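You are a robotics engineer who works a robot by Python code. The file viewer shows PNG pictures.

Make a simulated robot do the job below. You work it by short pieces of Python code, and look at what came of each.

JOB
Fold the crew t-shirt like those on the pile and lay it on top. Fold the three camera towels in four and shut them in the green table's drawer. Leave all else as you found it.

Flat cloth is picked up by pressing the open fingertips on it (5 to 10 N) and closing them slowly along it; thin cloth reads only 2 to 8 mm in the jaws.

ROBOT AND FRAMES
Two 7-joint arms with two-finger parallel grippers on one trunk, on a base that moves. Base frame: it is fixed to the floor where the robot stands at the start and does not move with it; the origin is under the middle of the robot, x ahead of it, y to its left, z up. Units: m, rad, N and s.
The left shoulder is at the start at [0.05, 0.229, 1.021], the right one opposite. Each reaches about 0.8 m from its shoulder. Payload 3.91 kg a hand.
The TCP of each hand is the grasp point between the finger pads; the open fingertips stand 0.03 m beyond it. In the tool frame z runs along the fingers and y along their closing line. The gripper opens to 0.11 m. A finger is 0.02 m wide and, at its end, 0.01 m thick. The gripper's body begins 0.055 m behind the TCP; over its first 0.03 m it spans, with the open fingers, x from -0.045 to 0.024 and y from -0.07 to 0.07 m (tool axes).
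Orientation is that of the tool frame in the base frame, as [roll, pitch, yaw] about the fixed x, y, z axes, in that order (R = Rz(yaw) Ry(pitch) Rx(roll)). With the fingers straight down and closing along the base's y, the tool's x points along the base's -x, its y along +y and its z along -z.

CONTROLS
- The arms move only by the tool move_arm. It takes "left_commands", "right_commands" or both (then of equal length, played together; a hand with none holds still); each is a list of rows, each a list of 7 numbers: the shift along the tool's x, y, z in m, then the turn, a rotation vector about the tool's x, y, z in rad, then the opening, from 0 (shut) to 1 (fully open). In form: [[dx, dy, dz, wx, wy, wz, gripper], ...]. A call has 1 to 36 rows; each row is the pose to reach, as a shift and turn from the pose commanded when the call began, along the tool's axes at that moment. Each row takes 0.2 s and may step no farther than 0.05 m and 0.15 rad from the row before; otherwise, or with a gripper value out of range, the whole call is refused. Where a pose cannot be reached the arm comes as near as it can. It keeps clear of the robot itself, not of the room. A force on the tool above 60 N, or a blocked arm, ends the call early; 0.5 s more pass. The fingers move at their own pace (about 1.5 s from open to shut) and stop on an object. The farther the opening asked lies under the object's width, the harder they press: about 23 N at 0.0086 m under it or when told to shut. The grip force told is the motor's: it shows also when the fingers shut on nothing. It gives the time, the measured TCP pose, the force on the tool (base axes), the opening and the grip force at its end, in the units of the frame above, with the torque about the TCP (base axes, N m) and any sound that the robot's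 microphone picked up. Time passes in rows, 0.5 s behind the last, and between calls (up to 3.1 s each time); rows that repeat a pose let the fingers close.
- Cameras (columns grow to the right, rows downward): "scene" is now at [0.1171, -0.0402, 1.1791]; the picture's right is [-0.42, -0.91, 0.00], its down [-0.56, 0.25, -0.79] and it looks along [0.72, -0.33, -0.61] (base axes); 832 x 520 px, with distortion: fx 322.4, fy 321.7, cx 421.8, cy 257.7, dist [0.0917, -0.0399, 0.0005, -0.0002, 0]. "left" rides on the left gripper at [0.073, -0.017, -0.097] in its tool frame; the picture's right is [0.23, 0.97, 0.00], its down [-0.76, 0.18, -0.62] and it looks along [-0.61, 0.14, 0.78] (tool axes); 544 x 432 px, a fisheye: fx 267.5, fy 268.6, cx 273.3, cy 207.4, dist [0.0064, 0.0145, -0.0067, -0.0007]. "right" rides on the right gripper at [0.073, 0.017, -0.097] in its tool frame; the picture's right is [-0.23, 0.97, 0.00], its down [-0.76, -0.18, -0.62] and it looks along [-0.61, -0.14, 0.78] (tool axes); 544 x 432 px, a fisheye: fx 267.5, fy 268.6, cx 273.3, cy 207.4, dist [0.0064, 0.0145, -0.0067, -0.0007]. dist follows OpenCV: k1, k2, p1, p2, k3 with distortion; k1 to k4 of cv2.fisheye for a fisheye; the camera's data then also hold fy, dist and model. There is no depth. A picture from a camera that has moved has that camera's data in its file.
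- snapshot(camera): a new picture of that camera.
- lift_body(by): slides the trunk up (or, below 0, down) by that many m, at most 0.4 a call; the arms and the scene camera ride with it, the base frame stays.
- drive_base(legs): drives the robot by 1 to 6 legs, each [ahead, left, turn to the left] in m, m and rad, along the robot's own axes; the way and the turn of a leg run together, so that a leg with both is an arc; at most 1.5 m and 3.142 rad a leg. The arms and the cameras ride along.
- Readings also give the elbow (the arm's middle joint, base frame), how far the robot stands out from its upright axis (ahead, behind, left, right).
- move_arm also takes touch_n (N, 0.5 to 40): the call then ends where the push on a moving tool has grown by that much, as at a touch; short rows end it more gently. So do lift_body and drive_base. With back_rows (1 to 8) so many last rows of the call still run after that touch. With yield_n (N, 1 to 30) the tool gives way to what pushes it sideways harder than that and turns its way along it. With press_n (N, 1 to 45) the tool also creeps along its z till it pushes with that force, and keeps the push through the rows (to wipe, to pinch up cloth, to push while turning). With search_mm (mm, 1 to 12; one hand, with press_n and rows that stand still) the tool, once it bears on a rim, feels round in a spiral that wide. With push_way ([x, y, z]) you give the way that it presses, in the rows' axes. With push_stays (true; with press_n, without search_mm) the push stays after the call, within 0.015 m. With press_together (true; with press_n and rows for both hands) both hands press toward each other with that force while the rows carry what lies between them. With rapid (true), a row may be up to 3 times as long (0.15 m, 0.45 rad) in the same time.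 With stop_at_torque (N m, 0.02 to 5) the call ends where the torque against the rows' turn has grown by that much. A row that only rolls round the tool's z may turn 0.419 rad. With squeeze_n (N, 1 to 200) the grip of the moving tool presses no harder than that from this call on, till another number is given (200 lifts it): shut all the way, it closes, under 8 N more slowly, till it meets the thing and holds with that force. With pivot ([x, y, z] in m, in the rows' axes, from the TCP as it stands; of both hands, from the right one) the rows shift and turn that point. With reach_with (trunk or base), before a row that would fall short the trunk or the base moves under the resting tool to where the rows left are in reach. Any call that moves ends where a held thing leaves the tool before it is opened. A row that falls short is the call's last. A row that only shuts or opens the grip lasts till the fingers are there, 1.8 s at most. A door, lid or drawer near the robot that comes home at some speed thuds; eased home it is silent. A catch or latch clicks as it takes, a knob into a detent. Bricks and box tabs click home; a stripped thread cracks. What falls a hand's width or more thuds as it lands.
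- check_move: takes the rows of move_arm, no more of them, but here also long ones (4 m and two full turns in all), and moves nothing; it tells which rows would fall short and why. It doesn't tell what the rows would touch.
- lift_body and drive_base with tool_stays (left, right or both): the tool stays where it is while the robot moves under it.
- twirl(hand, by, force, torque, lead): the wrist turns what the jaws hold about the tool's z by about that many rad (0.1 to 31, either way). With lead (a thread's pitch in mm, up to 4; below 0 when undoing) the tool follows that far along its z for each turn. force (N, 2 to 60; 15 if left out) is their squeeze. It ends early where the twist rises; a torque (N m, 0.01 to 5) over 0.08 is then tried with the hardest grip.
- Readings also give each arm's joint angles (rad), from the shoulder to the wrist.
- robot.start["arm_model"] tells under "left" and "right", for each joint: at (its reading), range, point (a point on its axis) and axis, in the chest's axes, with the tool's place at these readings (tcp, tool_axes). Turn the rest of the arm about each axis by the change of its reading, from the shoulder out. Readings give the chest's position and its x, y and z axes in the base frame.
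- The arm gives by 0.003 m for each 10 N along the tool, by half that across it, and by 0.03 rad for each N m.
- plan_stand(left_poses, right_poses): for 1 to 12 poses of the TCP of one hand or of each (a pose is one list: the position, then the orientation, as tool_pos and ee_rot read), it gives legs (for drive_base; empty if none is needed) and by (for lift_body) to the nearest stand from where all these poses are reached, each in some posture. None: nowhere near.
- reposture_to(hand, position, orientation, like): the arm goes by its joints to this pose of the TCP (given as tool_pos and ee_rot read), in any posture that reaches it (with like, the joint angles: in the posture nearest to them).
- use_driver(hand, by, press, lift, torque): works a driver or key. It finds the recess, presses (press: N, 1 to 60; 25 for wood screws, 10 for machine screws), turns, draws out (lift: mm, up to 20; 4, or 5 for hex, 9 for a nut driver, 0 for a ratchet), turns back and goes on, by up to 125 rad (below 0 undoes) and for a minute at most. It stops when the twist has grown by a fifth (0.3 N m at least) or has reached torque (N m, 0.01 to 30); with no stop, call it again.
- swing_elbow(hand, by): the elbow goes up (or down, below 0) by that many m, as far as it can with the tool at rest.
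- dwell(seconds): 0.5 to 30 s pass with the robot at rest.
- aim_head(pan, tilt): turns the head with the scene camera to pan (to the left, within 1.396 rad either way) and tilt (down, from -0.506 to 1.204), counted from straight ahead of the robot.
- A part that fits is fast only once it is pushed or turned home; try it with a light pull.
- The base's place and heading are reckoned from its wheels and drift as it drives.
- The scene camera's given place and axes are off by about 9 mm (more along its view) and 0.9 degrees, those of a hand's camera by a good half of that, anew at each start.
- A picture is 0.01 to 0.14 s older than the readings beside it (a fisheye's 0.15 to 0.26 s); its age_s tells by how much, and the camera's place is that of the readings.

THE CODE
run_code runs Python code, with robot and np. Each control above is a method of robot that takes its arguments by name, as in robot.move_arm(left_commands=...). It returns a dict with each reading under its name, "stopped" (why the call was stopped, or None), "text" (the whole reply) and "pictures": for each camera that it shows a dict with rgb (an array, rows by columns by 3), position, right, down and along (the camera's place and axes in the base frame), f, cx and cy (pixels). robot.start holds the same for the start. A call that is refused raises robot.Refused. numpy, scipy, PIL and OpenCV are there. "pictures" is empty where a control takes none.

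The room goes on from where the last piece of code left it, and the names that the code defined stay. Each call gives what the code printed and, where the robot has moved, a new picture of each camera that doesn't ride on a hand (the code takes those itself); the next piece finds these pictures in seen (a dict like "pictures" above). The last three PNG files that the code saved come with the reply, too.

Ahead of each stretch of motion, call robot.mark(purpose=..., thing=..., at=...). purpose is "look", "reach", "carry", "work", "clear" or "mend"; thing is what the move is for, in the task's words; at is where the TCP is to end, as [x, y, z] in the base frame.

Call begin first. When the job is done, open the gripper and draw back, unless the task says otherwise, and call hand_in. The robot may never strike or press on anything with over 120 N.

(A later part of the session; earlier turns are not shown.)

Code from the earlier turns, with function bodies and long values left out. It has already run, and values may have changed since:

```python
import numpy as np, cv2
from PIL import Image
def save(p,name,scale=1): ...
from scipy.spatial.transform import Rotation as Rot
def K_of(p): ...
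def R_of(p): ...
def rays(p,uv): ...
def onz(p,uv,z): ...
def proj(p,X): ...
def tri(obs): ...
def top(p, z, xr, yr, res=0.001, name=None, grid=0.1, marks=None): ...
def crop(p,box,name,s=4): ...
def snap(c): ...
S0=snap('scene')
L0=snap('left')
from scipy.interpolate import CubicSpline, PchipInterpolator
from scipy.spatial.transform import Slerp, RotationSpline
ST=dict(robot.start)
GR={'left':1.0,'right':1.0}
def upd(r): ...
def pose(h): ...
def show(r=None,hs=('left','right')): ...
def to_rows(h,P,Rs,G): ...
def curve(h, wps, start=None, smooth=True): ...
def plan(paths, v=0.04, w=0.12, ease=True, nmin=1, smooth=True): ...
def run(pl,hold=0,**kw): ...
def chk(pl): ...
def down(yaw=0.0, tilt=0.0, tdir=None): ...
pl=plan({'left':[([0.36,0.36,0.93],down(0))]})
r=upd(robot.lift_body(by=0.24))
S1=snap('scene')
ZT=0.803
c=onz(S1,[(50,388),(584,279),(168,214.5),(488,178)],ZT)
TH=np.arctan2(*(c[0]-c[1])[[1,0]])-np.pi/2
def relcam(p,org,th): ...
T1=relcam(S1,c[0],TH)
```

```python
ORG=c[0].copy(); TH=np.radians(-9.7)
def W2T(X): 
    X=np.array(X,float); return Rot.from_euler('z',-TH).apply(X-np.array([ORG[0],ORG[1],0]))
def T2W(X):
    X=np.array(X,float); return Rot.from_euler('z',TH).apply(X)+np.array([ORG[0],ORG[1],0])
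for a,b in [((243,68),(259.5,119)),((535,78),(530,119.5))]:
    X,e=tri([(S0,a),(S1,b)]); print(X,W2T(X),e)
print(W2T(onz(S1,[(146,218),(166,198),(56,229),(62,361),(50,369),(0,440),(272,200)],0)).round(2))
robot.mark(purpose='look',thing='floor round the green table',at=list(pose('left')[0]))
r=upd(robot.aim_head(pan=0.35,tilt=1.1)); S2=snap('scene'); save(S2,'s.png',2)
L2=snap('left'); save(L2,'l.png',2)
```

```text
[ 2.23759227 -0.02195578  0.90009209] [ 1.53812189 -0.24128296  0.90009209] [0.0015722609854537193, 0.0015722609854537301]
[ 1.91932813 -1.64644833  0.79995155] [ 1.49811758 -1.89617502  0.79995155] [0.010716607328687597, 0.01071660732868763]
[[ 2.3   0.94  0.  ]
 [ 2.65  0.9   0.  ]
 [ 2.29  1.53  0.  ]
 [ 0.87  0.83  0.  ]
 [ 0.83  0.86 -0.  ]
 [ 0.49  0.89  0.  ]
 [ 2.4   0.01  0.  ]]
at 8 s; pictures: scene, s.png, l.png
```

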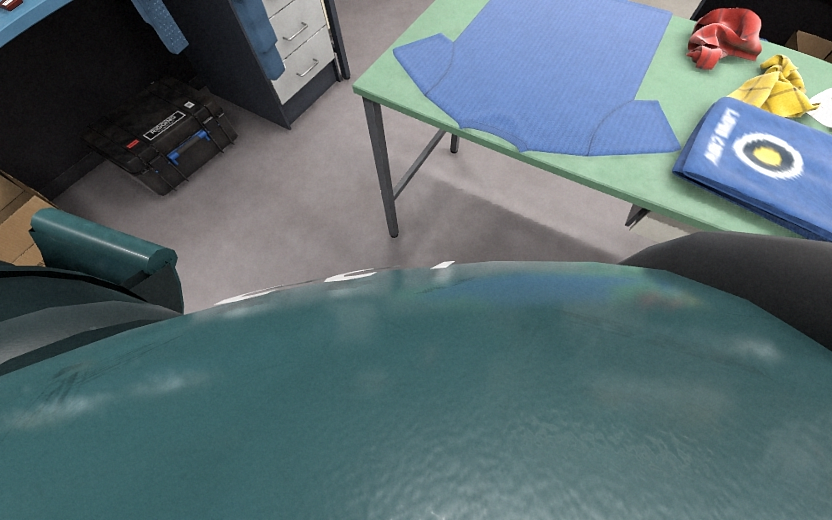

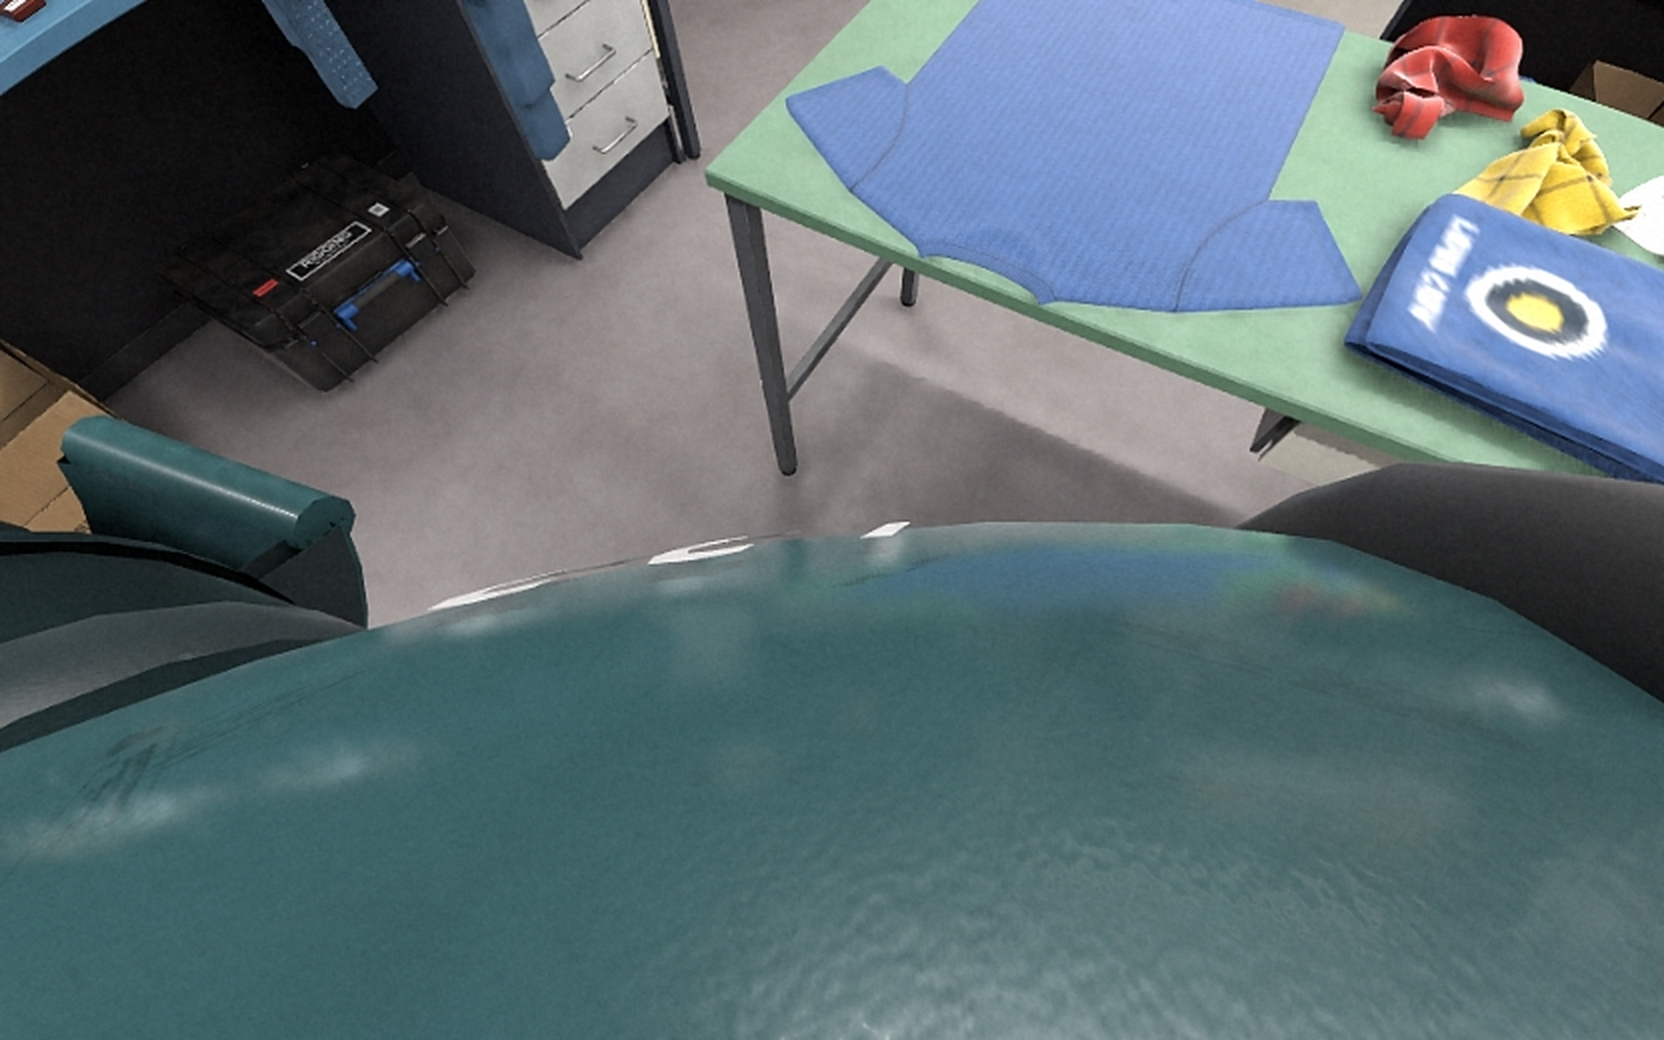

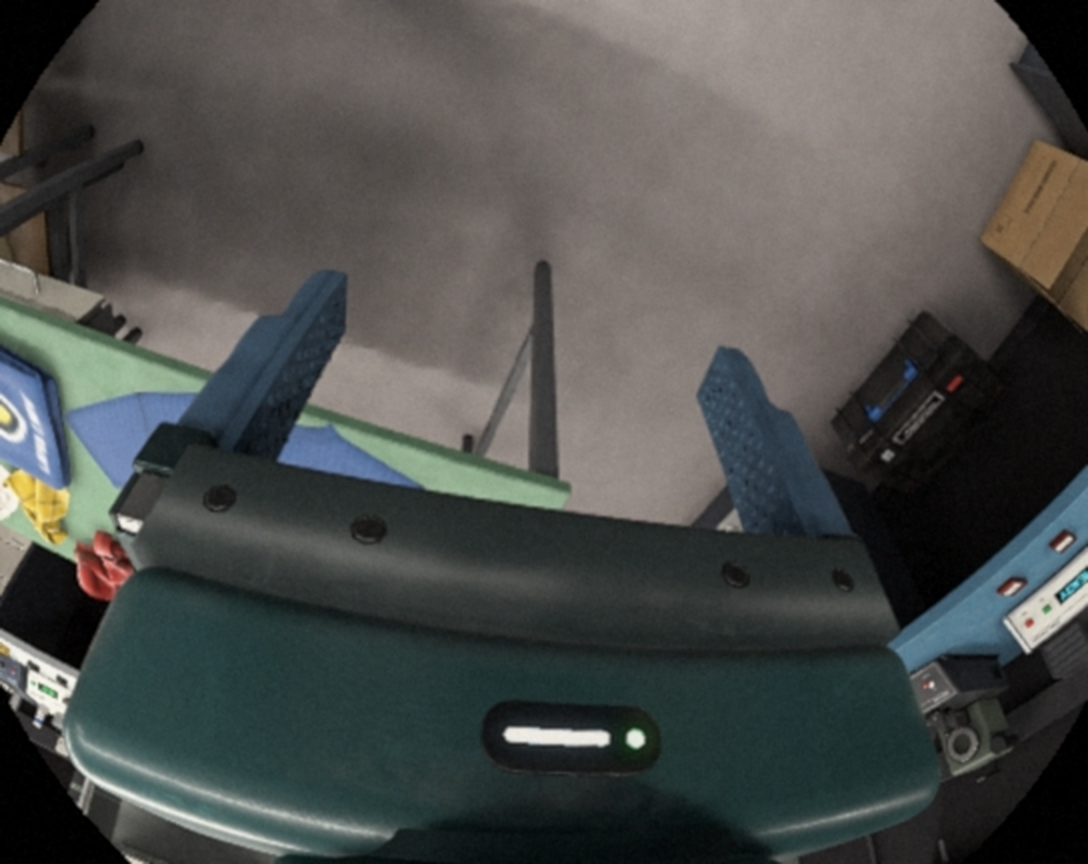

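```python
print(r['text'])
AM=robot.start['arm_model']
def fk(h,q,full=False):
    m=AM[h]; R=np.eye(3); t=np.zeros(3); pts=[]
    for i in range(7):
        a=np.array(m['axis'][i]); a=a/np.linalg.norm(a); p=np.array(m['point'][i])
        pts.append((R@p+t,R@a))
        Ri=Rot.from_rotvec(a*(q[i]-m['at'][i])).as_matrix()
        t=R@(p-Ri@p)+t; R=R@Ri
    tcp=R@np.array(m['tcp'])+t; Rt=R@np.array(m['tool_axes']).T
    return (tcp,Rt,pts) if full else (tcp,Rt)
print(fk('left',ST['left_joint angles']))
m=AM['left']; P=np.array(m['point']); print(np.linalg.norm(P[3]-P[1]),np.linalg.norm(P[5]-P[3]),np.linalg.norm(np.array(m['tcp'])-P[5]))
q=np.array(m['at']); 
for e in [0.035,0.2,0.4,0.6]:
    q[3]=e; _,_,pts=fk('left',q,True); print(e,np.linalg.norm(pts[5][0]-pts[1][0]))
def tp(u,v,z,R): return list(T2W([u,v,z]))+list((Rot.from_euler('z',TH)*R).as_euler('xyz'))
for tilt in [0,0.5,0.8]:
    r_=robot.plan_stand(left_poses=[tp(0.65,-0.17,0.83,down(0,tilt))],right_poses=[tp(0.17,-0.1,0.83,down(0,0))]); print(tilt,r_['text'])
    r_=robot.plan_stand(left_poses=[tp(0.65,-0.4,0.83,down(0,tilt))]); print(tilt,r_['text'])
```

```text
t: 8.2
left_tool_pos: [0.3603, 0.3596, 1.1698]
left_ee_rot: [3.14, 0.0, 3.14]
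left_contact_force: [0.3, -0.1, 0.2]
left_moment: [0.02, 0.05, 0.0]
left_finger_gap: 0.11
left_gripper_force: 0.1
left_joint angles: [1.773, 1.381, -1.454, 2.051, -1.389, 1.833, -2.447]
left_elbow: [0.1261, 0.5299, 1.2791]
right_tool_pos: [0.35, -0.4543, 1.0662]
right_ee_rot: [-3.136, -0.009, 3.141]
right_contact_force: [-0.1, 0.0, 0.2]
right_moment: [0.02, 0.0, 0.0]
right_finger_gap: 0.11
right_gripper_force: 0.0
right_joint angles: [0.276, 1.635, -0.337, 1.948, 1.606, -1.501, 0.356]
right_elbow: [0.064, -0.5388, 1.279]
trunk travel left (down, up): [-0.481, 0.022]
robot x, y, heading: [0.0011, 0.0007, 0.002]
stands out: [0.41, 0.3, 0.59, 0.6]
chest position: [-0.0001, 0.0, 1.2611]
chest axes: [[1.0, 0.0, 0.0], [0.0, 1.0, 0.0], [0.0, 0.0, 1.0]]
head pan, tilt: [0.351, 1.1]
(array([ 0.36032262,  0.35996254, -0.09131565]), array([[-1.00003179e+00,  1.27890504e-03,  8.32288510e-05],
       [ 1.27520039e-03,  1.00003324e+00,  2.84119574e-03],
       [-5.16082641e-05,  2.85018897e-03, -1.00000269e+00]]))
0.3106248380281268 0.3006874955830388 0.19000139473172295
0.035 0.6106039099571338
0.2 0.6109518747919499
0.4 0.6058052843017714
0.6 0.5946073506889161
0 legs: [[1.125, 0.75, 0.0], [0.0, 0.0, -1.571]]
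by: -0.2
0 legs: None
by: None
0.5 legs: [[1.125, 0.75, 0.0], [0.0, 0.0, -1.571]]
by: -0.2
0.5 legs: [[0.525, 0.15, 0.0], [0.0, 0.0, -1.571]]
by: -0.2
0.8 legs: [[1.125, 0.75, 0.0], [0.0, 0.0, -1.571]]
by: -0.3
0.8 legs: [[0.525, 0.15, 0.0], [0.0, 0.0, -1.571]]
by: -0.2
at 8 s; pictures: scene
```

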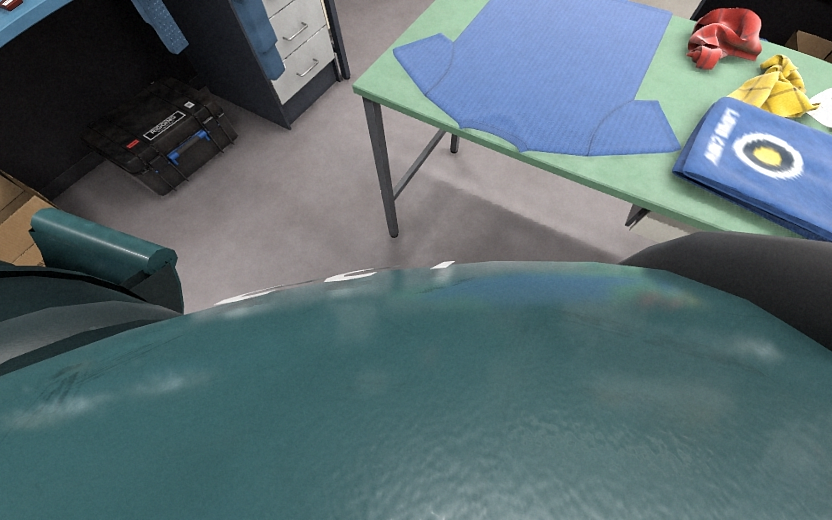

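```python
import time
T2=relcam(S2,ORG,TH); TL2=relcam(L2,ORG,TH); TL0=relcam(L0,ORG,TH); T1=relcam(S1,ORG,TH); T0=relcam(S0,ORG,TH)
print('floor S2',onz(T2,[(290,129),(347,79),(164,195),(237,139),(394,236),(454,152)],0).round(3))
print('box',[onz(TL2,[(491,119),(519,70)],z).round(2).tolist() for z in (0,0.2,0.3)],[onz(T2,[(36,195)],z).round(2).tolist() for z in (0,0.2,0.3)])
print('blue edge',[onz(T2,[(0,47),(85,0)],z).round(2).tolist() for z in (0.8,0.9)],[onz(TL2,[(448,328),(544,256)],z).round(2).tolist() for z in (0.8,0.9)])
print('rail',tri([(T2,(394,198)),(T1,(190,458))]))
print('speck',[onz(L0,[(396,1)],z).round(3).tolist() for z in (0,0.2,0.3,0.8)])
print(W2T([0,0,0]),T2W([-0.45,0.4,0]))
top(T2,0,(-0.8,1.2),(-0.6,1.6),0.002,'t.png',grid=0.2)
top(TL2,0,(-1.2,1.2),(-0.8,1.8),0.002,'t2.png',grid=0.2)
```

```text
floor S2 [[ 0.384  0.886  0.   ]
 [ 0.921  0.86   0.   ]
 [-0.31   1.115  0.   ]
 [ 0.168  1.086  0.   ]
 [ 0.067 -0.027  0.   ]
 [ 0.712 -0.03   0.   ]]
box [[[-0.65, 1.14, 0.0], [-1.02, 1.12, 0.0]], [[-0.62, 0.92, 0.2], [-0.93, 0.91, 0.2]], [[-0.6, 0.82, 0.3], [-0.89, 0.81, 0.3]]] [[[-0.63, 1.66, 0.0]], [[-0.62, 1.34, 0.2]], [[-0.62, 1.18, 0.3]]]
blue edge [[[-0.33, 1.02, 0.8], [-0.05, 0.98, 0.8]], [[-0.38, 0.75, 0.9], [-0.14, 0.72, 0.9]]] [[[0.28, 1.08, 0.8], [-0.32, 1.18, 0.8]], [[0.13, 0.8, 0.9], [-0.34, 0.88, 0.9]]]
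rail (array([-0.06602609, -0.16075684,  0.53570735]), [0.004129107354062508, 0.0041291073540625075])
speck [[[0.119, 0.338, 0.0]], [[0.166, 0.259, 0.2]], [[0.19, 0.219, 0.3]], [[0.308, 0.021, 0.8]]]
[-0.67117988 -0.5966516   0.        ] [0.38594299 0.94513648 0.        ]
at 8 s; pictures: t.png, t2.png
```

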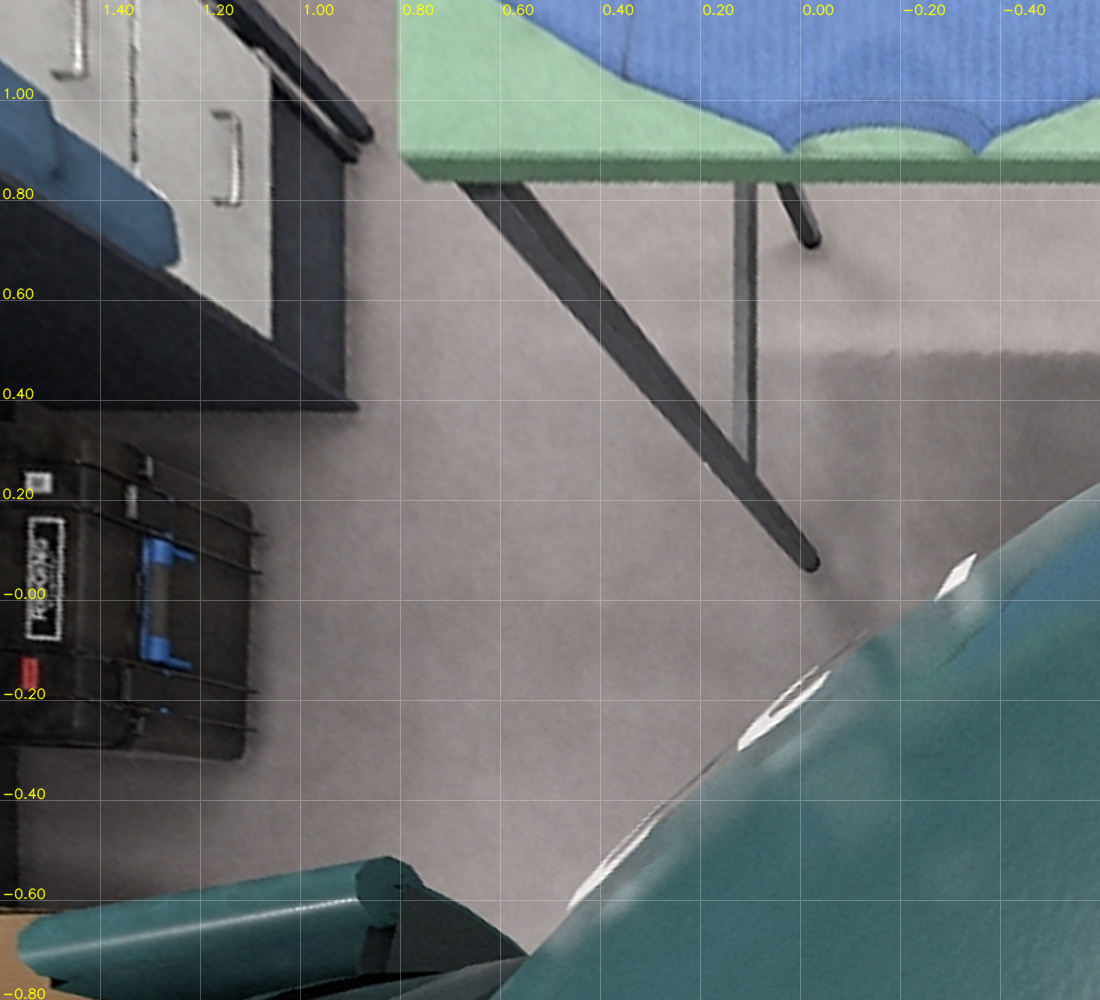

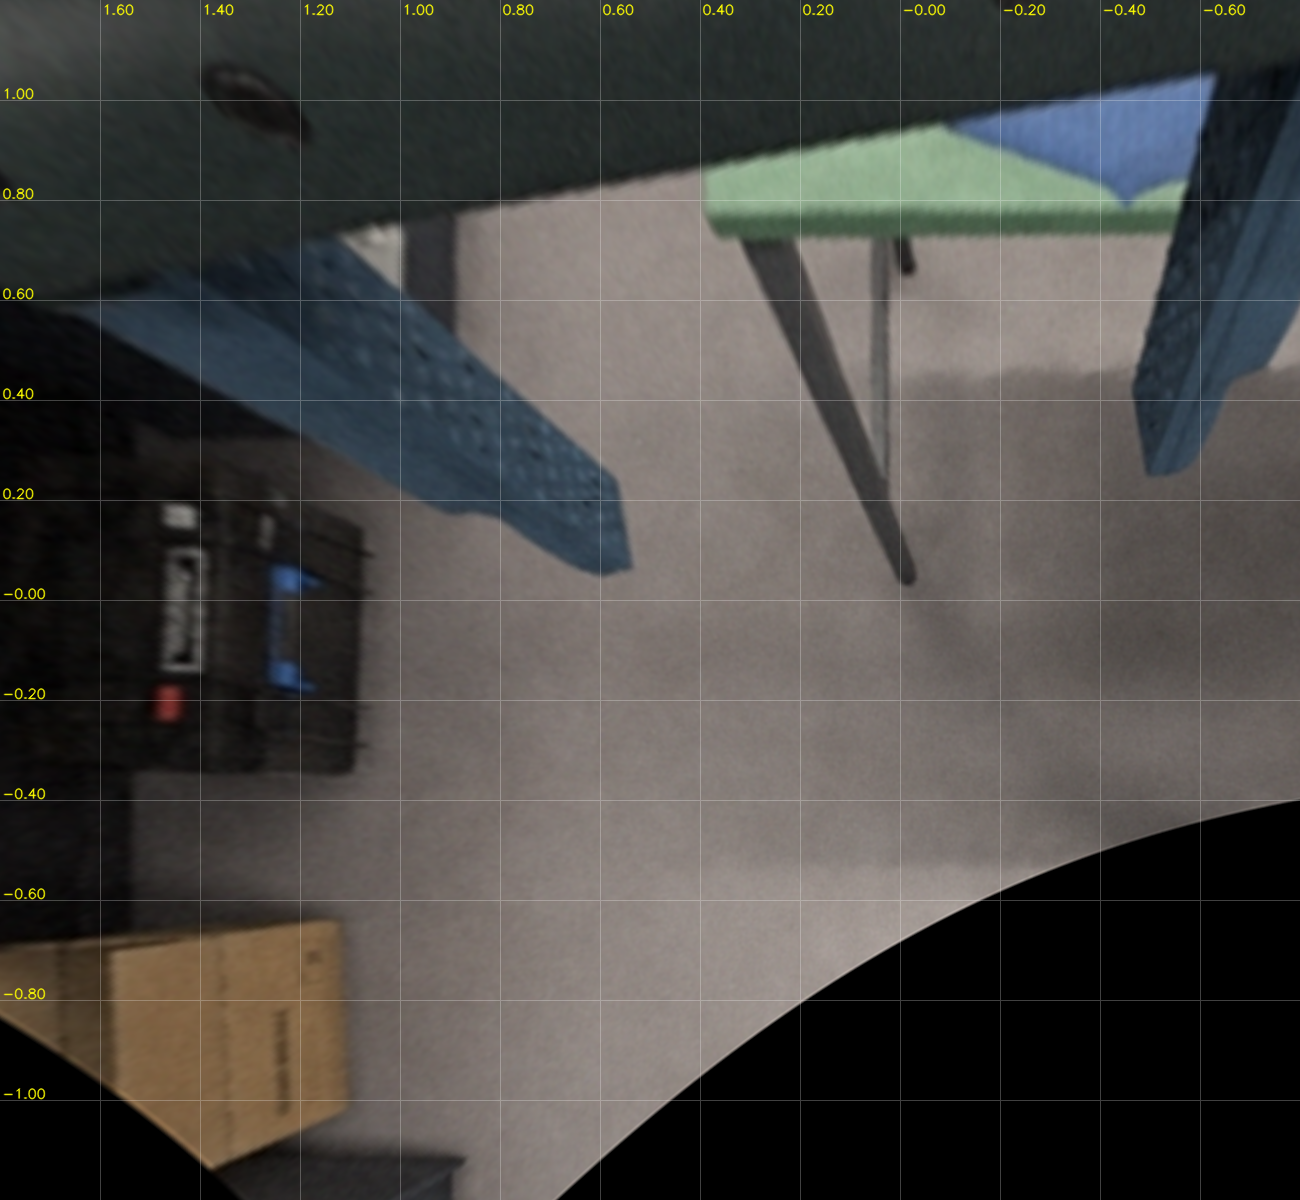

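```python
def baseT():
    b=ST['robot x, y, heading']; p=W2T([b[0],b[1],0]); return np.array([p[0],p[1],b[2]-TH])
def leg_to(cur,tgt):
    # constant-twist leg from cur to tgt (u,v,heading)
    d=Rot.from_euler('z',-cur[2]).apply([tgt[0]-cur[0],tgt[1]-cur[1],0])[:2]; a=(tgt[2]-cur[2]+np.pi)%(2*np.pi)-np.pi
    if abs(a)>1e-4:
        V=np.array([[np.sin(a),-(1-np.cos(a))],[1-np.cos(a),np.sin(a)]])/a; d=np.linalg.solve(V,d)
    return [float(d[0]),float(d[1]),float(a)]
robot.mark(purpose='reach',thing='crew t-shirt',at=list(T2W([0.68,-0.17,0.83])))
lg=leg_to(baseT(),[-0.48,-0.05,0]); print(lg)
r=upd(robot.drive_base(legs=[lg])); show(r); print(baseT())
b=baseT()
if abs(b[0]+0.48)<0.02 and abs(b[1]+0.05)<0.02 and not r['stopped']:
    l1=leg_to(b,[0,0.43,-np.pi/2]); print(l1)
    r=upd(robot.drive_base(legs=[l1,[0,0.47,0]])); show(r); print(baseT())
    r=upd(robot.aim_head(pan=0,tilt=0.85))
```

```text
[0.23649310968181395, 0.52814957352234, -0.17129693744344987]
t 13.3 stopped: None base [0.2862, 0.5097, -0.178] chest [0.2875, 0.5096, 1.2613]
  left [0.7049, 0.8008, 1.1702] [3.14, 0.0, 2.964] F [-0.1, -0.2, -0.2] gap 0.11 gf 0.1 q [1.773, 1.382, -1.454, 2.051, -1.388, 1.833, -2.447]
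  right [0.5525, 0.0009, 1.0663] [-3.136, -0.009, 2.965] F [-0.1, -0.1, 0.0] gap 0.11 gf 0.2 q [0.276, 1.635, -0.337, 1.948, 1.606, -1.503, 0.356]
[-0.47495058 -0.04601688 -0.00870306]
[-0.004082713309407941, 0.7459925427219335, -1.5620932642383465]
t 24.6 stopped: None base [1.2827, 0.8299, -1.747] chest [1.2835, 0.8305, 1.2613]
  left [1.5741, 0.4123, 1.1703] [3.138, 0.0, 1.391] F [-0.3, -0.4, 0.0] gap 0.11 gf 0.0 q [1.773, 1.382, -1.454, 2.051, -1.388, 1.833, -2.447]
  right [0.7747, 0.566, 1.0663] [-3.138, -0.009, 1.393] F [-0.1, 0.2, 0.1] gap 0.11 gf 0.1 q [0.276, 1.635, -0.337, 1.948, 1.606, -1.503, 0.356]
[ 0.45335262  0.43750504 -1.57770306]
at 26 s; pictures: scene
```

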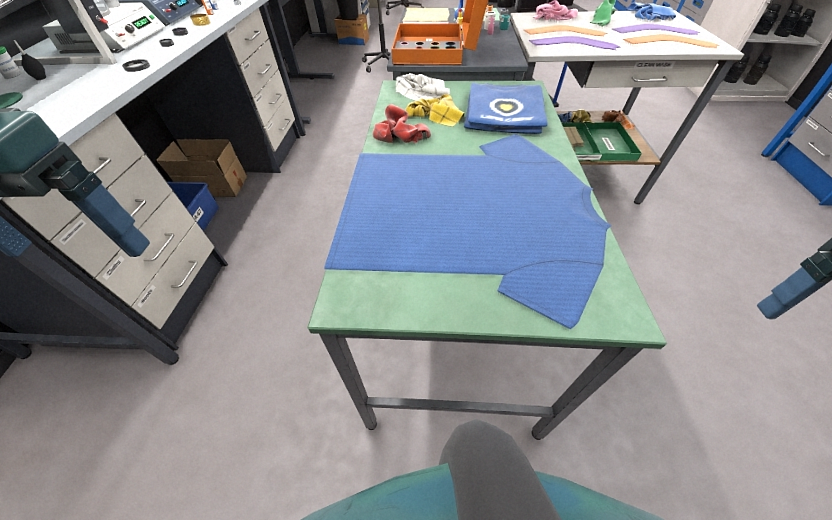

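```python
S3=snap('scene'); print({k:v for k,v in S3.items() if k!='rgb'})
crop(S3,(290,60,680,360),'c.png',4)
T3=relcam(S3,ORG,TH)
top(T3,ZT,(-0.15,0.85),(-1.4,0.1),0.001,'t.png')
```

```text
{'position': array([1.2641, 0.7162, 1.4017]), 'right': array([-0.9847,  0.1745,  0.    ]), 'down': array([ 0.1314,  0.7412, -0.6583]), 'along': array([-0.1149, -0.6482, -0.7527]), 'f': 322.4, 'cx': 421.8, 'cy': 257.7, 'fy': 321.7, 'dist': array([ 0.0917, -0.0399,  0.0005, -0.0002,  0.    ]), 'model': 'radial', 'age_s': 0.042}
at 26 s; pictures: c.png, t.png
```

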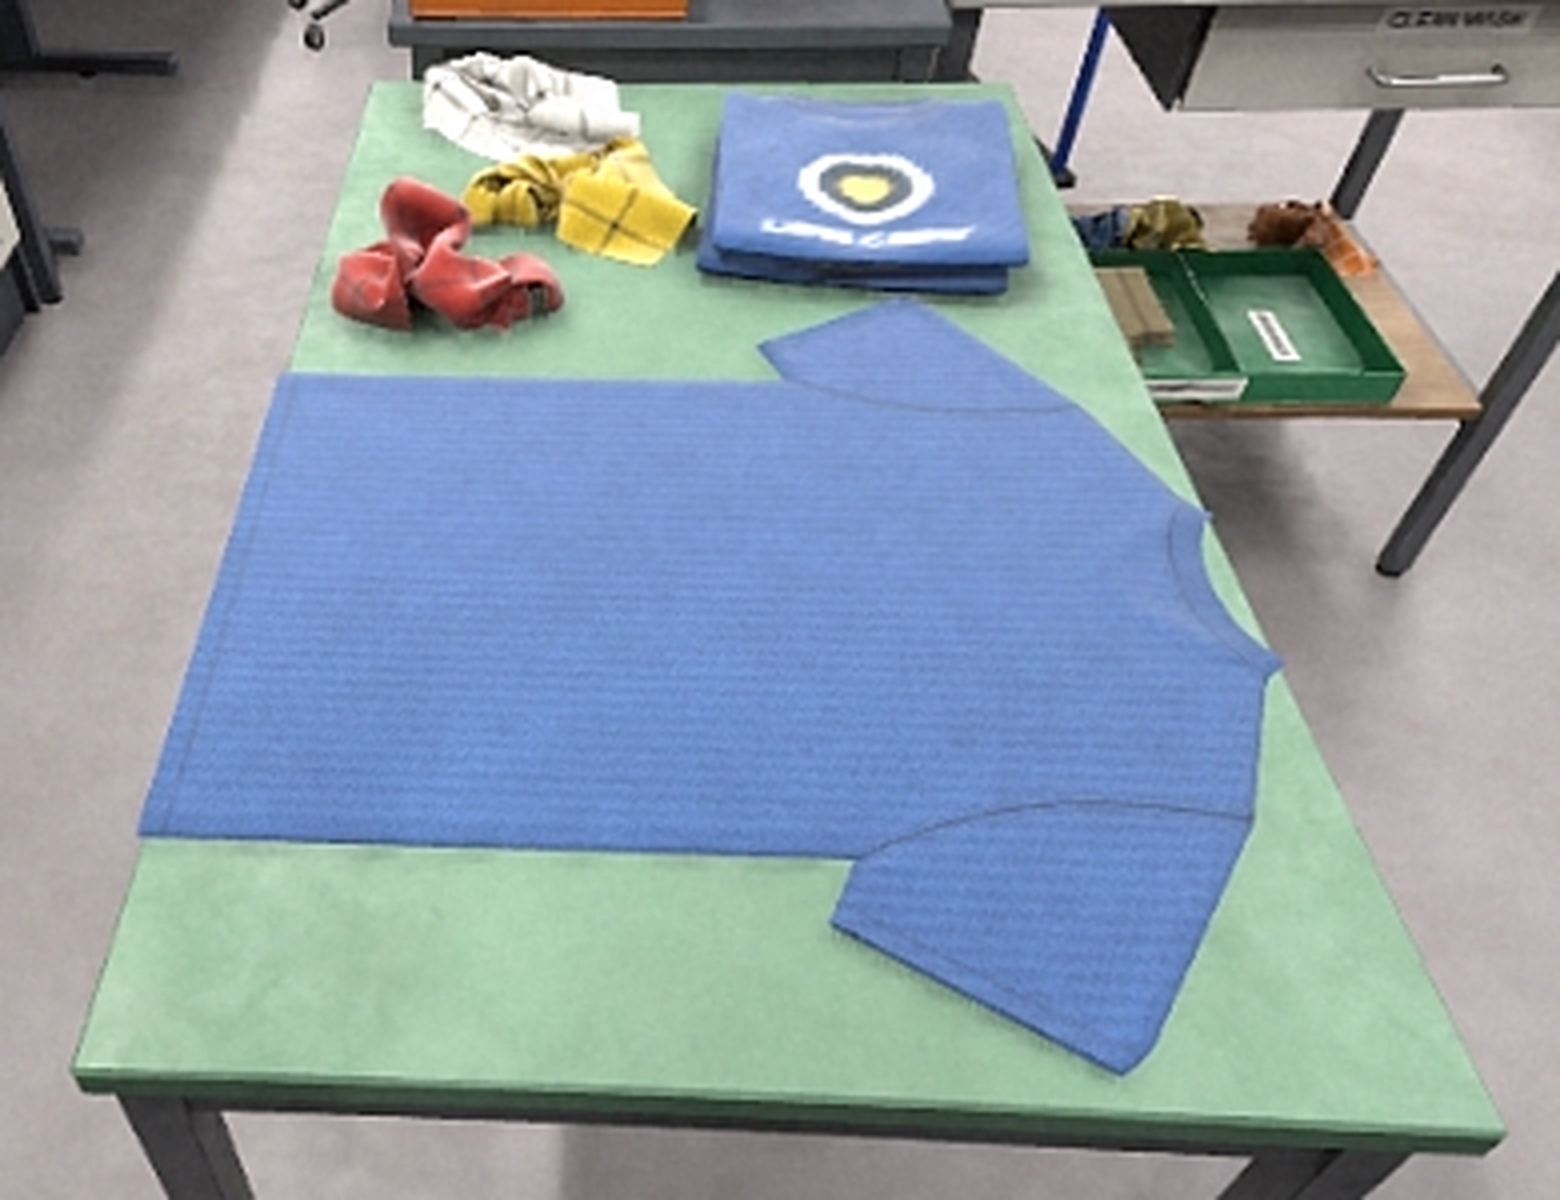

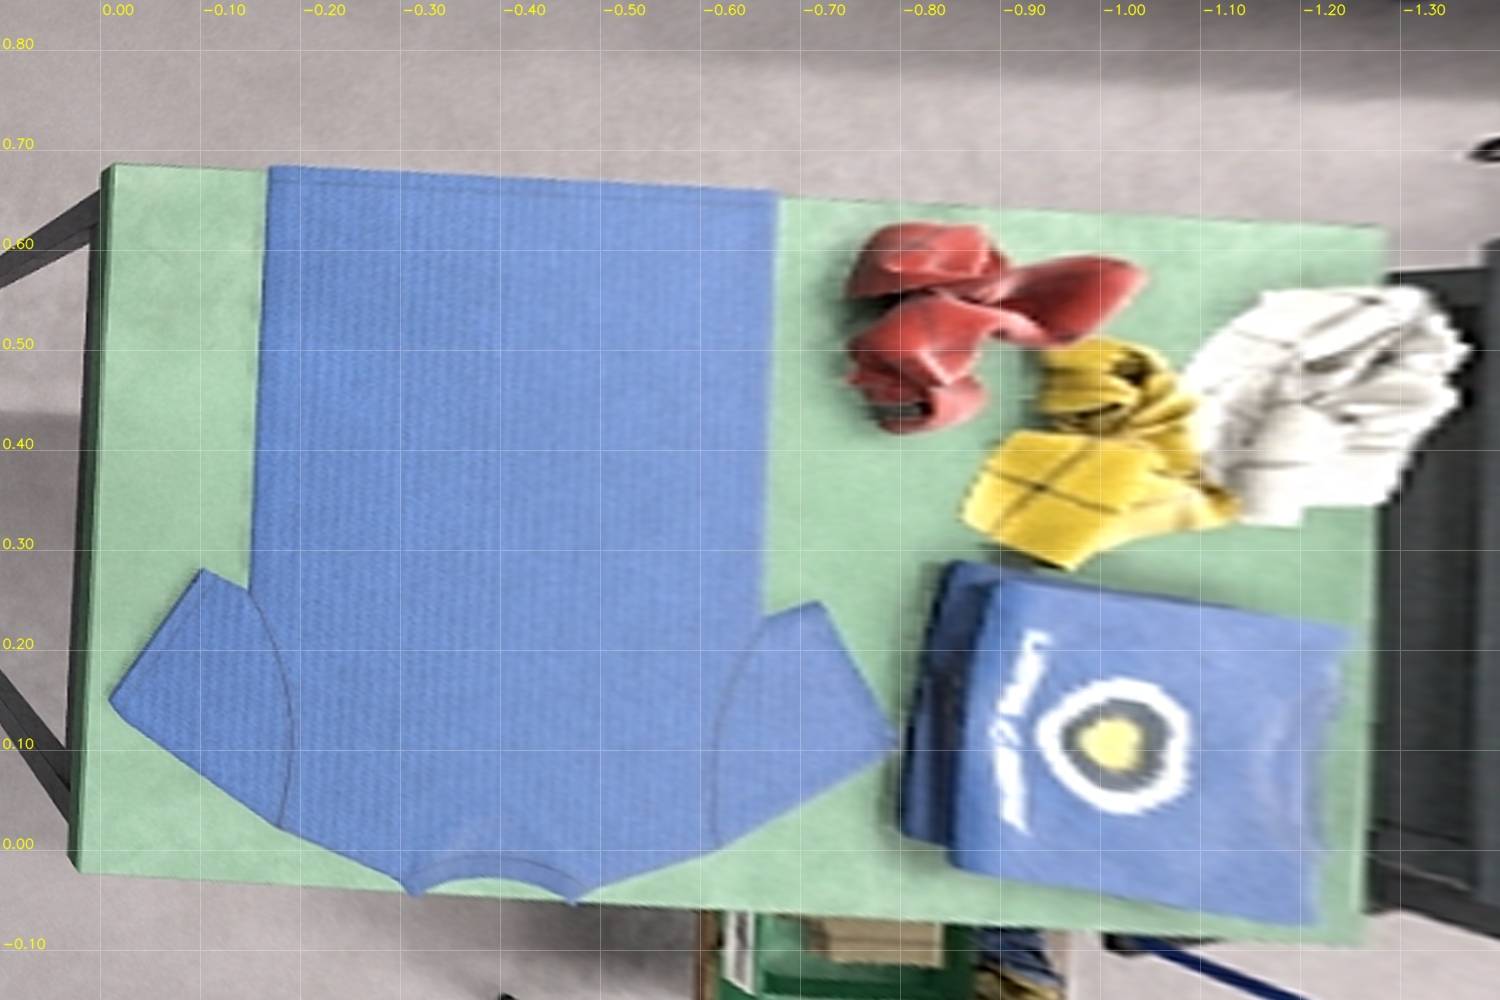

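```python
from scipy.optimize import least_squares
from scipy.ndimage import map_coordinates, gaussian_filter
CAL=np.zeros(6); TD=np.array([0.70,1.25]) # depth(u), length(-v)
def corr(p,cal=None):
    cal=CAL if cal is None else cal
    if p.get('model')=='fisheye' or p.get('corr'): return p
    R=R_of(p); R2=Rot.from_rotvec(cal[:3]).as_matrix()@R
    q=dict(p); q['position']=np.array(p['position'])+R.T@cal[3:]; q['right'],q['down'],q['along']=R2; q['corr']=True
    return q
def edgepts(pt,z,td,rng=8,n=60):
    im=gaussian_filter(pt['rgb'].astype(float),(0.6,0.6,0)); H,Wd=im.shape[:2]
    C=np.array([[0,0],[td[0],0],[td[0],-td[1]],[0,-td[1]]]); cen=C.mean(0); out=[]
    for e in range(4):
        a,b=C[e],C[(e+1)%4]; t=(b-a)/np.linalg.norm(b-a); nn=np.array([t[1],-t[0]])
        if nn@(a-cen)<0: nn=-nn
        for s in np.linspace(0.03,0.97,n):
            X=a+(b-a)*s
            uv=proj(pt,[[*X,z],[*(X+0.005*t),z],[*(X+0.005*nn),z]])
            if uv.min()<rng+4 or uv[0,0]>Wd-rng-5 or uv[0,1]>H-rng-5: continue
            tt=uv[1]-uv[0]; tt/=np.linalg.norm(tt); m=np.array([tt[1],-tt[0]])
            if m@(uv[2]-uv[0])<0: m=-m
            k=np.arange(-rng-3,rng+3.01,0.25)
            pr=np.mean([np.stack([map_coordinates(im[...,c],[uv[0,1]+k*m[1]+o*tt[1],uv[0,0]+k*m[0]+o*tt[0]],order=1,mode='nearest') for c in range(3)],1) for o in(-1,0,1)],0)
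            g=pr[:,1]-(pr[:,0]+pr[:,2])/2
            istop=(g>18)&(pr[:,1]>135)&(pr[:,2]>0.6*pr[:,1])&(pr[:,1]-pr[:,0]>12)
            d=np.linalg.norm(pr[4:]-pr[:-4],axis=1); best=None
            for i in range(10,len(d)-10):
                if d[i]>10 and d[i]==d[max(0,i-5):i+6].max() and istop[max(0,i-8):i-4].all():
                    o=pr[min(len(pr)-1,i+9)]
                    if o[2]-o[0]>35 or o[0]-o[2]>60 or o.min()>215: break   # cloth on the edge
                    best=k[i+2]; break
            if best is not None: out.append((e,*(uv[0]+best*m)))
    return np.array(out)
def eres(pt,E,z,td):
    X=onz(pt,E[:,1:],z); e=E[:,0].astype(int)
    d=np.choose(e,[X[:,1],X[:,0]-td[0],X[:,1]+td[1],X[:,0]])
    ax=np.where(e%2==0,1,0); X2=X.copy(); X2[np.arange(len(X)),ax]-=d
    X3=X2.copy(); X3[np.arange(len(X)),1-ax]+=0.005
    a=proj(pt,X2); t=proj(pt,X3)-a; t/=np.linalg.norm(t,axis=1,keepdims=True)+1e-9
    w=E[:,1:]-a
    return w[:,0]*t[:,1]-w[:,1]*t[:,0]
c3=onz(S3,[(665.7,344),(309,327.3),(383,81),(542,81.3)],ZT); print(c3)
F=[np.array([ORG[0],ORG[1],TH]),np.array([c3[0,0],c3[0,1],np.arctan2(*(c3[1]-c3[0])[[1,0]])])]
views=[(S0,0),(S1,0),(S2,0),(S3,1)]
x=np.r_[CAL,TD,ZT,F[0],F[1]]
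for it,rng in enumerate([9,5,3]):
    Es=[edgepts(relcam(corr(p,x[:6]),x[9+3*i:11+3*i],x[11+3*i]),x[8],x[6:8],rng) for p,i in views]
    def f(x):
        return np.concatenate([eres(relcam(corr(p,x[:6]),x[9+3*i:11+3*i],x[11+3*i]),E,x[8],x[6:8]) for (p,i),E in zip(views,Es)]+[x[:3]/0.004,x[3:6]/0.002])
    s=least_squares(f,x,loss='soft_l1',f_scale=0.5); x=s.x
    print([len(E) for E in Es],np.median(abs(s.fun)),x.round(4))
```

```text
[[ 0.74665031  0.50172799  0.803     ]
 [ 1.43351696  0.34724932  0.803     ]
 [ 1.15962978 -0.88268822  0.803     ]
 [ 0.45877541 -0.74162445  0.803     ]]
[144, 178, 36, 182] 0.1885545763273025 [ 6.900e-03  1.010e-02 -1.500e-03  1.200e-03 -5.300e-03  6.000e-04
  6.977e-01  1.234e+00  8.109e-01  7.615e-01  4.862e-01 -1.762e-01
  7.582e-01  4.987e-01 -2.168e-01]
[146, 177, 36, 184] 0.21550710266993944 [ 7.2000e-03  1.1700e-02 -2.0000e-04  5.0000e-04 -5.2000e-03  9.0000e-04
  6.9810e-01  1.2351e+00  8.0990e-01  7.6150e-01  4.8860e-01 -1.7460e-01
  7.5940e-01  4.9730e-01 -2.1490e-01]
[145, 177, 36, 183] 0.23270574446130396 [ 7.1000e-03  1.2700e-02  4.0000e-04  2.0000e-04 -4.5000e-03  1.5000e-03
  6.9750e-01  1.2343e+00  8.0940e-01  7.6150e-01  4.8950e-01 -1.7390e-01
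  7.6070e-01  4.9700e-01 -2.1370e-01]
at 26 s; pictures: none, as the robot has not moved
```

```python
CAL=x[:6].copy(); TD=x[6:8].copy(); ZT=float(x[8]); ORG=np.r_[x[12:14],0]; TH=float(x[14])
def TC(p): return relcam(corr(p),ORG,TH)
def locate(p,rngs=(10,5,3),verbose=True):
    global ORG,TH
    y=np.r_[ORG[:2],TH]; y0=y.copy()
    for rng in rngs:
        E=edgepts(relcam(corr(p),y[:2],y[2]),ZT,TD,rng)
        s=least_squares(lambda y: np.r_[eres(relcam(corr(p),y[:2],y[2]),E,ZT,TD),(y-y0)/0.05],y,loss='soft_l1',f_scale=0.5); y=s.x
    old=baseT(); ORG=np.r_[y[:2],0]; TH=float(y[2])
    if verbose: print('edges',[int((E[:,0]==e).sum()) for e in range(4)],'res',np.median(abs(s.fun)).round(2),'baseT',old.round(3),'->',baseT().round(3))
T3=TC(S3)
top(T3,ZT+0.003,(-0.1,0.8),(-1.3,0.1),0.001,'t.png')
px=np.array([(138,835),(857,859),(831,922),(1123,1076),(1155,1040),(1252,819),(1284,665),(1212,515),(1076,405),(905,296),(757,346),(780,380),(280,373)])/4+[290,60]-0.5
SH=onz(T3,px,ZT+0.003); print(SH.round(3)); print(baseT())
def TW(u,v,z): return T2W([u,v,z])
def RT(yaw=0,tilt=0,tdir=None): return Rot.from_euler('z',TH)*down(yaw,tilt,tdir)
def TIP(X,R,tilt_edge=True):
    # TCP (world) for fingertip centre at table point X
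    return T2W(X)-0.03*R.apply([0,0,1])
```

```text
[[ 0.702 -0.151  0.812]
 [ 0.284 -0.149  0.812]
 [ 0.304 -0.104  0.812]
 [ 0.171 -0.018  0.812]
 [ 0.15  -0.039  0.812]
 [ 0.057 -0.189  0.812]
 [-0.002 -0.319  0.812]
 [-0.002 -0.475  0.812]
 [ 0.062 -0.614  0.812]
 [ 0.172 -0.782  0.812]
 [ 0.306 -0.7    0.812]
 [ 0.29  -0.648  0.812]
 [ 0.703 -0.646  0.812]]
[ 0.4397133   0.43601225 -1.53333151]
at 26 s; pictures: t.png
```

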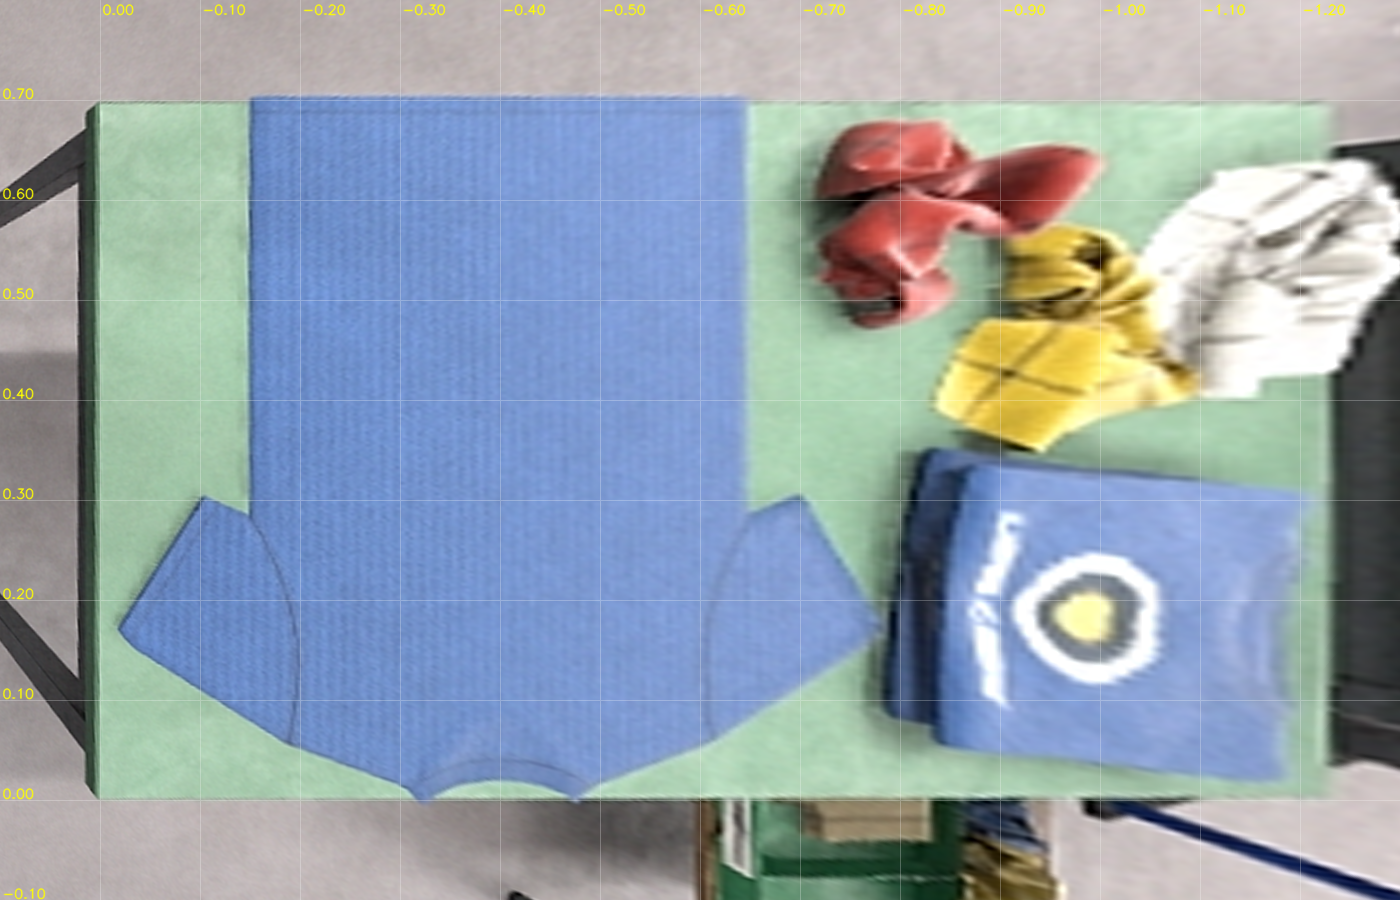

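```python
def chestT(base=None,cz=None):
    # chest pose in world for base=(u,v,heading) in table frame
    if base is None:
        b=ST['robot x, y, heading']; p=np.array(ST['chest position'],float); a=b[2]
    else: p=T2W([base[0],base[1],ST['chest position'][2]]); a=base[2]+TH
    if cz is not None: p[2]=cz
    return p,Rot.from_euler('z',a)
def ik(h,p,R,q0,base=None,cz=None,wq=0.02):
    cp,cR=chestT(base,cz); pc=cR.inv().apply(p-cp); Rc=(cR.inv()*R).as_matrix()
    rg=np.array(AM[h]['range']); lo,hi=rg[:,0]+0.03,rg[:,1]-0.03; q=np.clip(np.array(q0,float),lo,hi)
    for it in range(150):
        t,Rt,pts=fk(h,q,True)
        e=np.r_[pc-t,0.2*Rot.from_matrix(Rc@Rt.T).as_rotvec()]
        if np.linalg.norm(e)<2e-4: break
        J=np.array([np.r_[np.cross(a,t-pp),0.2*a] for pp,a in pts]).T
        n=np.linalg.norm(e); e2=e*min(1,0.04/n)
        dq=J.T@np.linalg.solve(J@J.T+wq**2*np.eye(6),e2)
        bad=((q+dq<lo)|(q+dq>hi))
        if bad.any():
            J[:,bad]=0; dq=J.T@np.linalg.solve(J@J.T+wq**2*np.eye(6),e2)
        q=np.clip(q+dq,lo,hi)
    return q,float(np.linalg.norm(e)),pts
def ikpath(h,wps,q0=None,base=None,cz=None,pr=True):
    q=np.array(ST[h+'_joint angles'] if q0 is None else q0)
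    for w in wps:
        q,e,pts=ik(h,w[0],w[1],q,base,cz)
        if pr: print(h,W2T(w[0]).round(2),'err %.3f'%e,q.round(2),'elbow',pts[3][0].round(2))
    return q
PI=np.pi; FW=-PI/2
Rg=RT(PI/2,0.5,FW)
for h,g in [('left',[0.655,-0.168]),('right',[0.185,-0.055])]:
  for mid in [0,PI]:
    print(h,mid)
    wps=[(TIP([*g,0.98],RT(mid)),RT(mid)),(TIP([*g,0.87],Rg),Rg),(TIP([*g,0.815],Rg),Rg),(TIP([g[0],g[1]+0.22,0.84],Rg),Rg)]
    ikpath(h,wps)
    print(robot.check_move(**{h+'_commands':to_rows(h,[w[0] for w in wps],[w[1] for w in wps],[0.5]*4)})['text'])
```

```text
left 0
left [ 0.66 -0.17  1.01] err 0.000 [ 1.48  0.38 -1.61  0.9  -1.59  1.46 -1.08] elbow [ 0.34  0.32 -0.03]
left [ 0.66 -0.15  0.9 ] err 0.000 [ 1.2   0.6  -1.64  1.36 -2.26  0.92  0.99] elbow [ 0.3   0.39 -0.1 ]
left [ 0.66 -0.15  0.84] err 0.000 [ 1.11  0.53 -1.66  1.22 -2.31  0.81  0.99] elbow [ 0.3   0.37 -0.12]
left [0.65 0.07 0.87] err 0.000 [ 0.95  0.96 -1.74  2.13 -2.8   1.14  1.5 ] elbow [ 0.21  0.47 -0.12]
every row is in reach
left 3.141592653589793
left [ 0.66 -0.17  1.01] err 0.130 [ 1.96  0.38 -2.54  1.67 -2.    0.61 -2.92] elbow [0.33 0.33 0.1 ]
left [ 0.66 -0.15  0.9 ] err 0.303 [ 1.42  0.49 -2.54  1.71 -2.83  1.   -2.92] elbow [ 0.32  0.37 -0.06]
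left [ 0.66 -0.15  0.84] err 0.310 [ 1.32  0.48 -2.54  1.57 -2.83  0.9  -2.92] elbow [ 0.32  0.36 -0.09]
left [0.65 0.07 0.87] err 0.205 [ 1.49  0.22 -2.54  2.21 -2.83  1.53 -2.92] elbow [ 0.35  0.29 -0.04]
left hand would fall short: row 1, 2 (row 1: joint 7 at its end (1 is at the shoulder); short by 0.209 m and 0.977 rad; another posture of the arm reaches the last pose; with reach_with the robot looks for a place from which the rows are in reach)
right 0
right [ 0.19 -0.05  1.01] err 0.000 [ 0.87  0.76 -0.76  1.67  1.09 -1.87 -0.9 ] elbow [ 0.24 -0.43 -0.14]
right [ 0.19 -0.04  0.9 ] err 0.000 [ 0.69  1.01 -1.15  1.92  0.6  -1.1  -2.11] elbow [ 0.17 -0.48 -0.13]
right [ 0.19 -0.04  0.84] err 0.000 [ 0.62  0.94 -1.19  1.78  0.51 -0.99 -2.09] elbow [ 0.17 -0.47 -0.16]
right [0.18 0.18 0.87] err 0.000 [ 0.19  1.29 -1.3   2.42 -0.06 -1.13 -1.58] elbow [ 0.07 -0.52 -0.1 ]
every row is in reach
right 3.141592653589793
right [ 0.19 -0.05  1.01] err 0.000 [ 0.77  0.67 -0.59  1.67  0.96 -1.97  2.18] elbow [ 0.24 -0.41 -0.17]
right [ 0.19 -0.04  0.9 ] err 0.000 [ 0.11 -0.09  0.2   1.92 -0.02 -1.51  2.96] elbow [ 0.1  -0.21 -0.31]
right [ 0.19 -0.04  0.84] err 0.000 [ 0.06 -0.09  0.21  1.78 -0.01 -1.33  2.95] elbow [ 0.09 -0.21 -0.31]
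right [0.18 0.18 0.87] err 0.000 [-0.69 -0.2   0.23  2.42  0.13 -1.22  2.86] elbow [-0.13 -0.17 -0.25]
every row is in reach
at 26 s; pictures: scene
```

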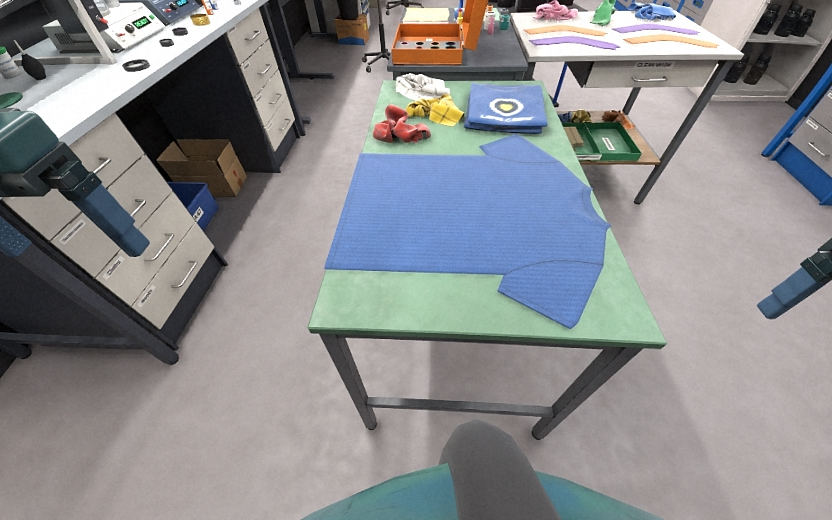

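```python
def tipT(h):
    p,R=pose(h); return W2T(p+0.03*R.apply([0,0,1]))
gL=[0.655,-0.173]; gR=[0.188,-0.062]
pL,_=pose('left'); pR,_=pose('right')
eL=TIP([*gL,ZT+0.045],Rg); eR=TIP([*gR,ZT+0.045],Rg)
pl=plan({'left':[((pL+eL)/2+[0,0,0.02],RT(0,0.2,FW),0.7),(eL,Rg,0.45)],'right':[((pR+eR)/2+[0,0,0.03],RT(0,0.2,FW),0.7),(eR,Rg,0.45)]},w=0.135)
print(len(pl['left'][0]),chk(pl))
robot.mark(purpose='reach',thing='crew t-shirt, near hem corner and near sleeve',at=list(TIP([*gL,ZT],Rg)))
r=run(pl); show(r); print(tipT('left'),tipT('right'))
L=snap('left'); R=snap('right')
def pair(a,b,name,s=1.5):
    im=Image.fromarray(np.hstack([a['rgb'],b['rgb']])); im.resize((int(im.width*s),int(im.height*s)),Image.LANCZOS).save(name)
pair(L,R,'h.png')
a=top(TC(L),ZT+0.003,(0.55,0.8),(-0.3,-0.05),0.0005,grid=0.05,marks=[gL]); b=top(TC(R),ZT+0.003,(0.08,0.33),(-0.2,0.05),0.0005,grid=0.05,marks=[gR])
Image.fromarray(np.hstack([a,b[:a.shape[0]]])).save('t.png')
```

```text
25 every row is in reach
t 31.3 stopped: None base [1.2829, 0.8299, -1.747] chest [1.2845, 0.8301, 1.2613]
  left [1.3679, 0.203, 0.88] [-3.138, -0.499, -1.78] F [0.0, -0.1, 0.0] gap 0.0505 gf 0.0 q [1.093, 0.569, -1.499, 1.299, -2.325, 0.944, 0.918]
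  right [0.9349, 0.4111, 0.8813] [3.138, -0.503, -1.778] F [-0.1, 0.1, 0.3] gap 0.051 gf 0.1 q [0.569, 0.932, -1.014, 1.857, 0.555, -1.117, -2.187]
[ 0.65588413 -0.17296356  0.85365832] [ 0.1884177  -0.0615182   0.85501596]
at 31 s; pictures: scene, h.png, t.png
```

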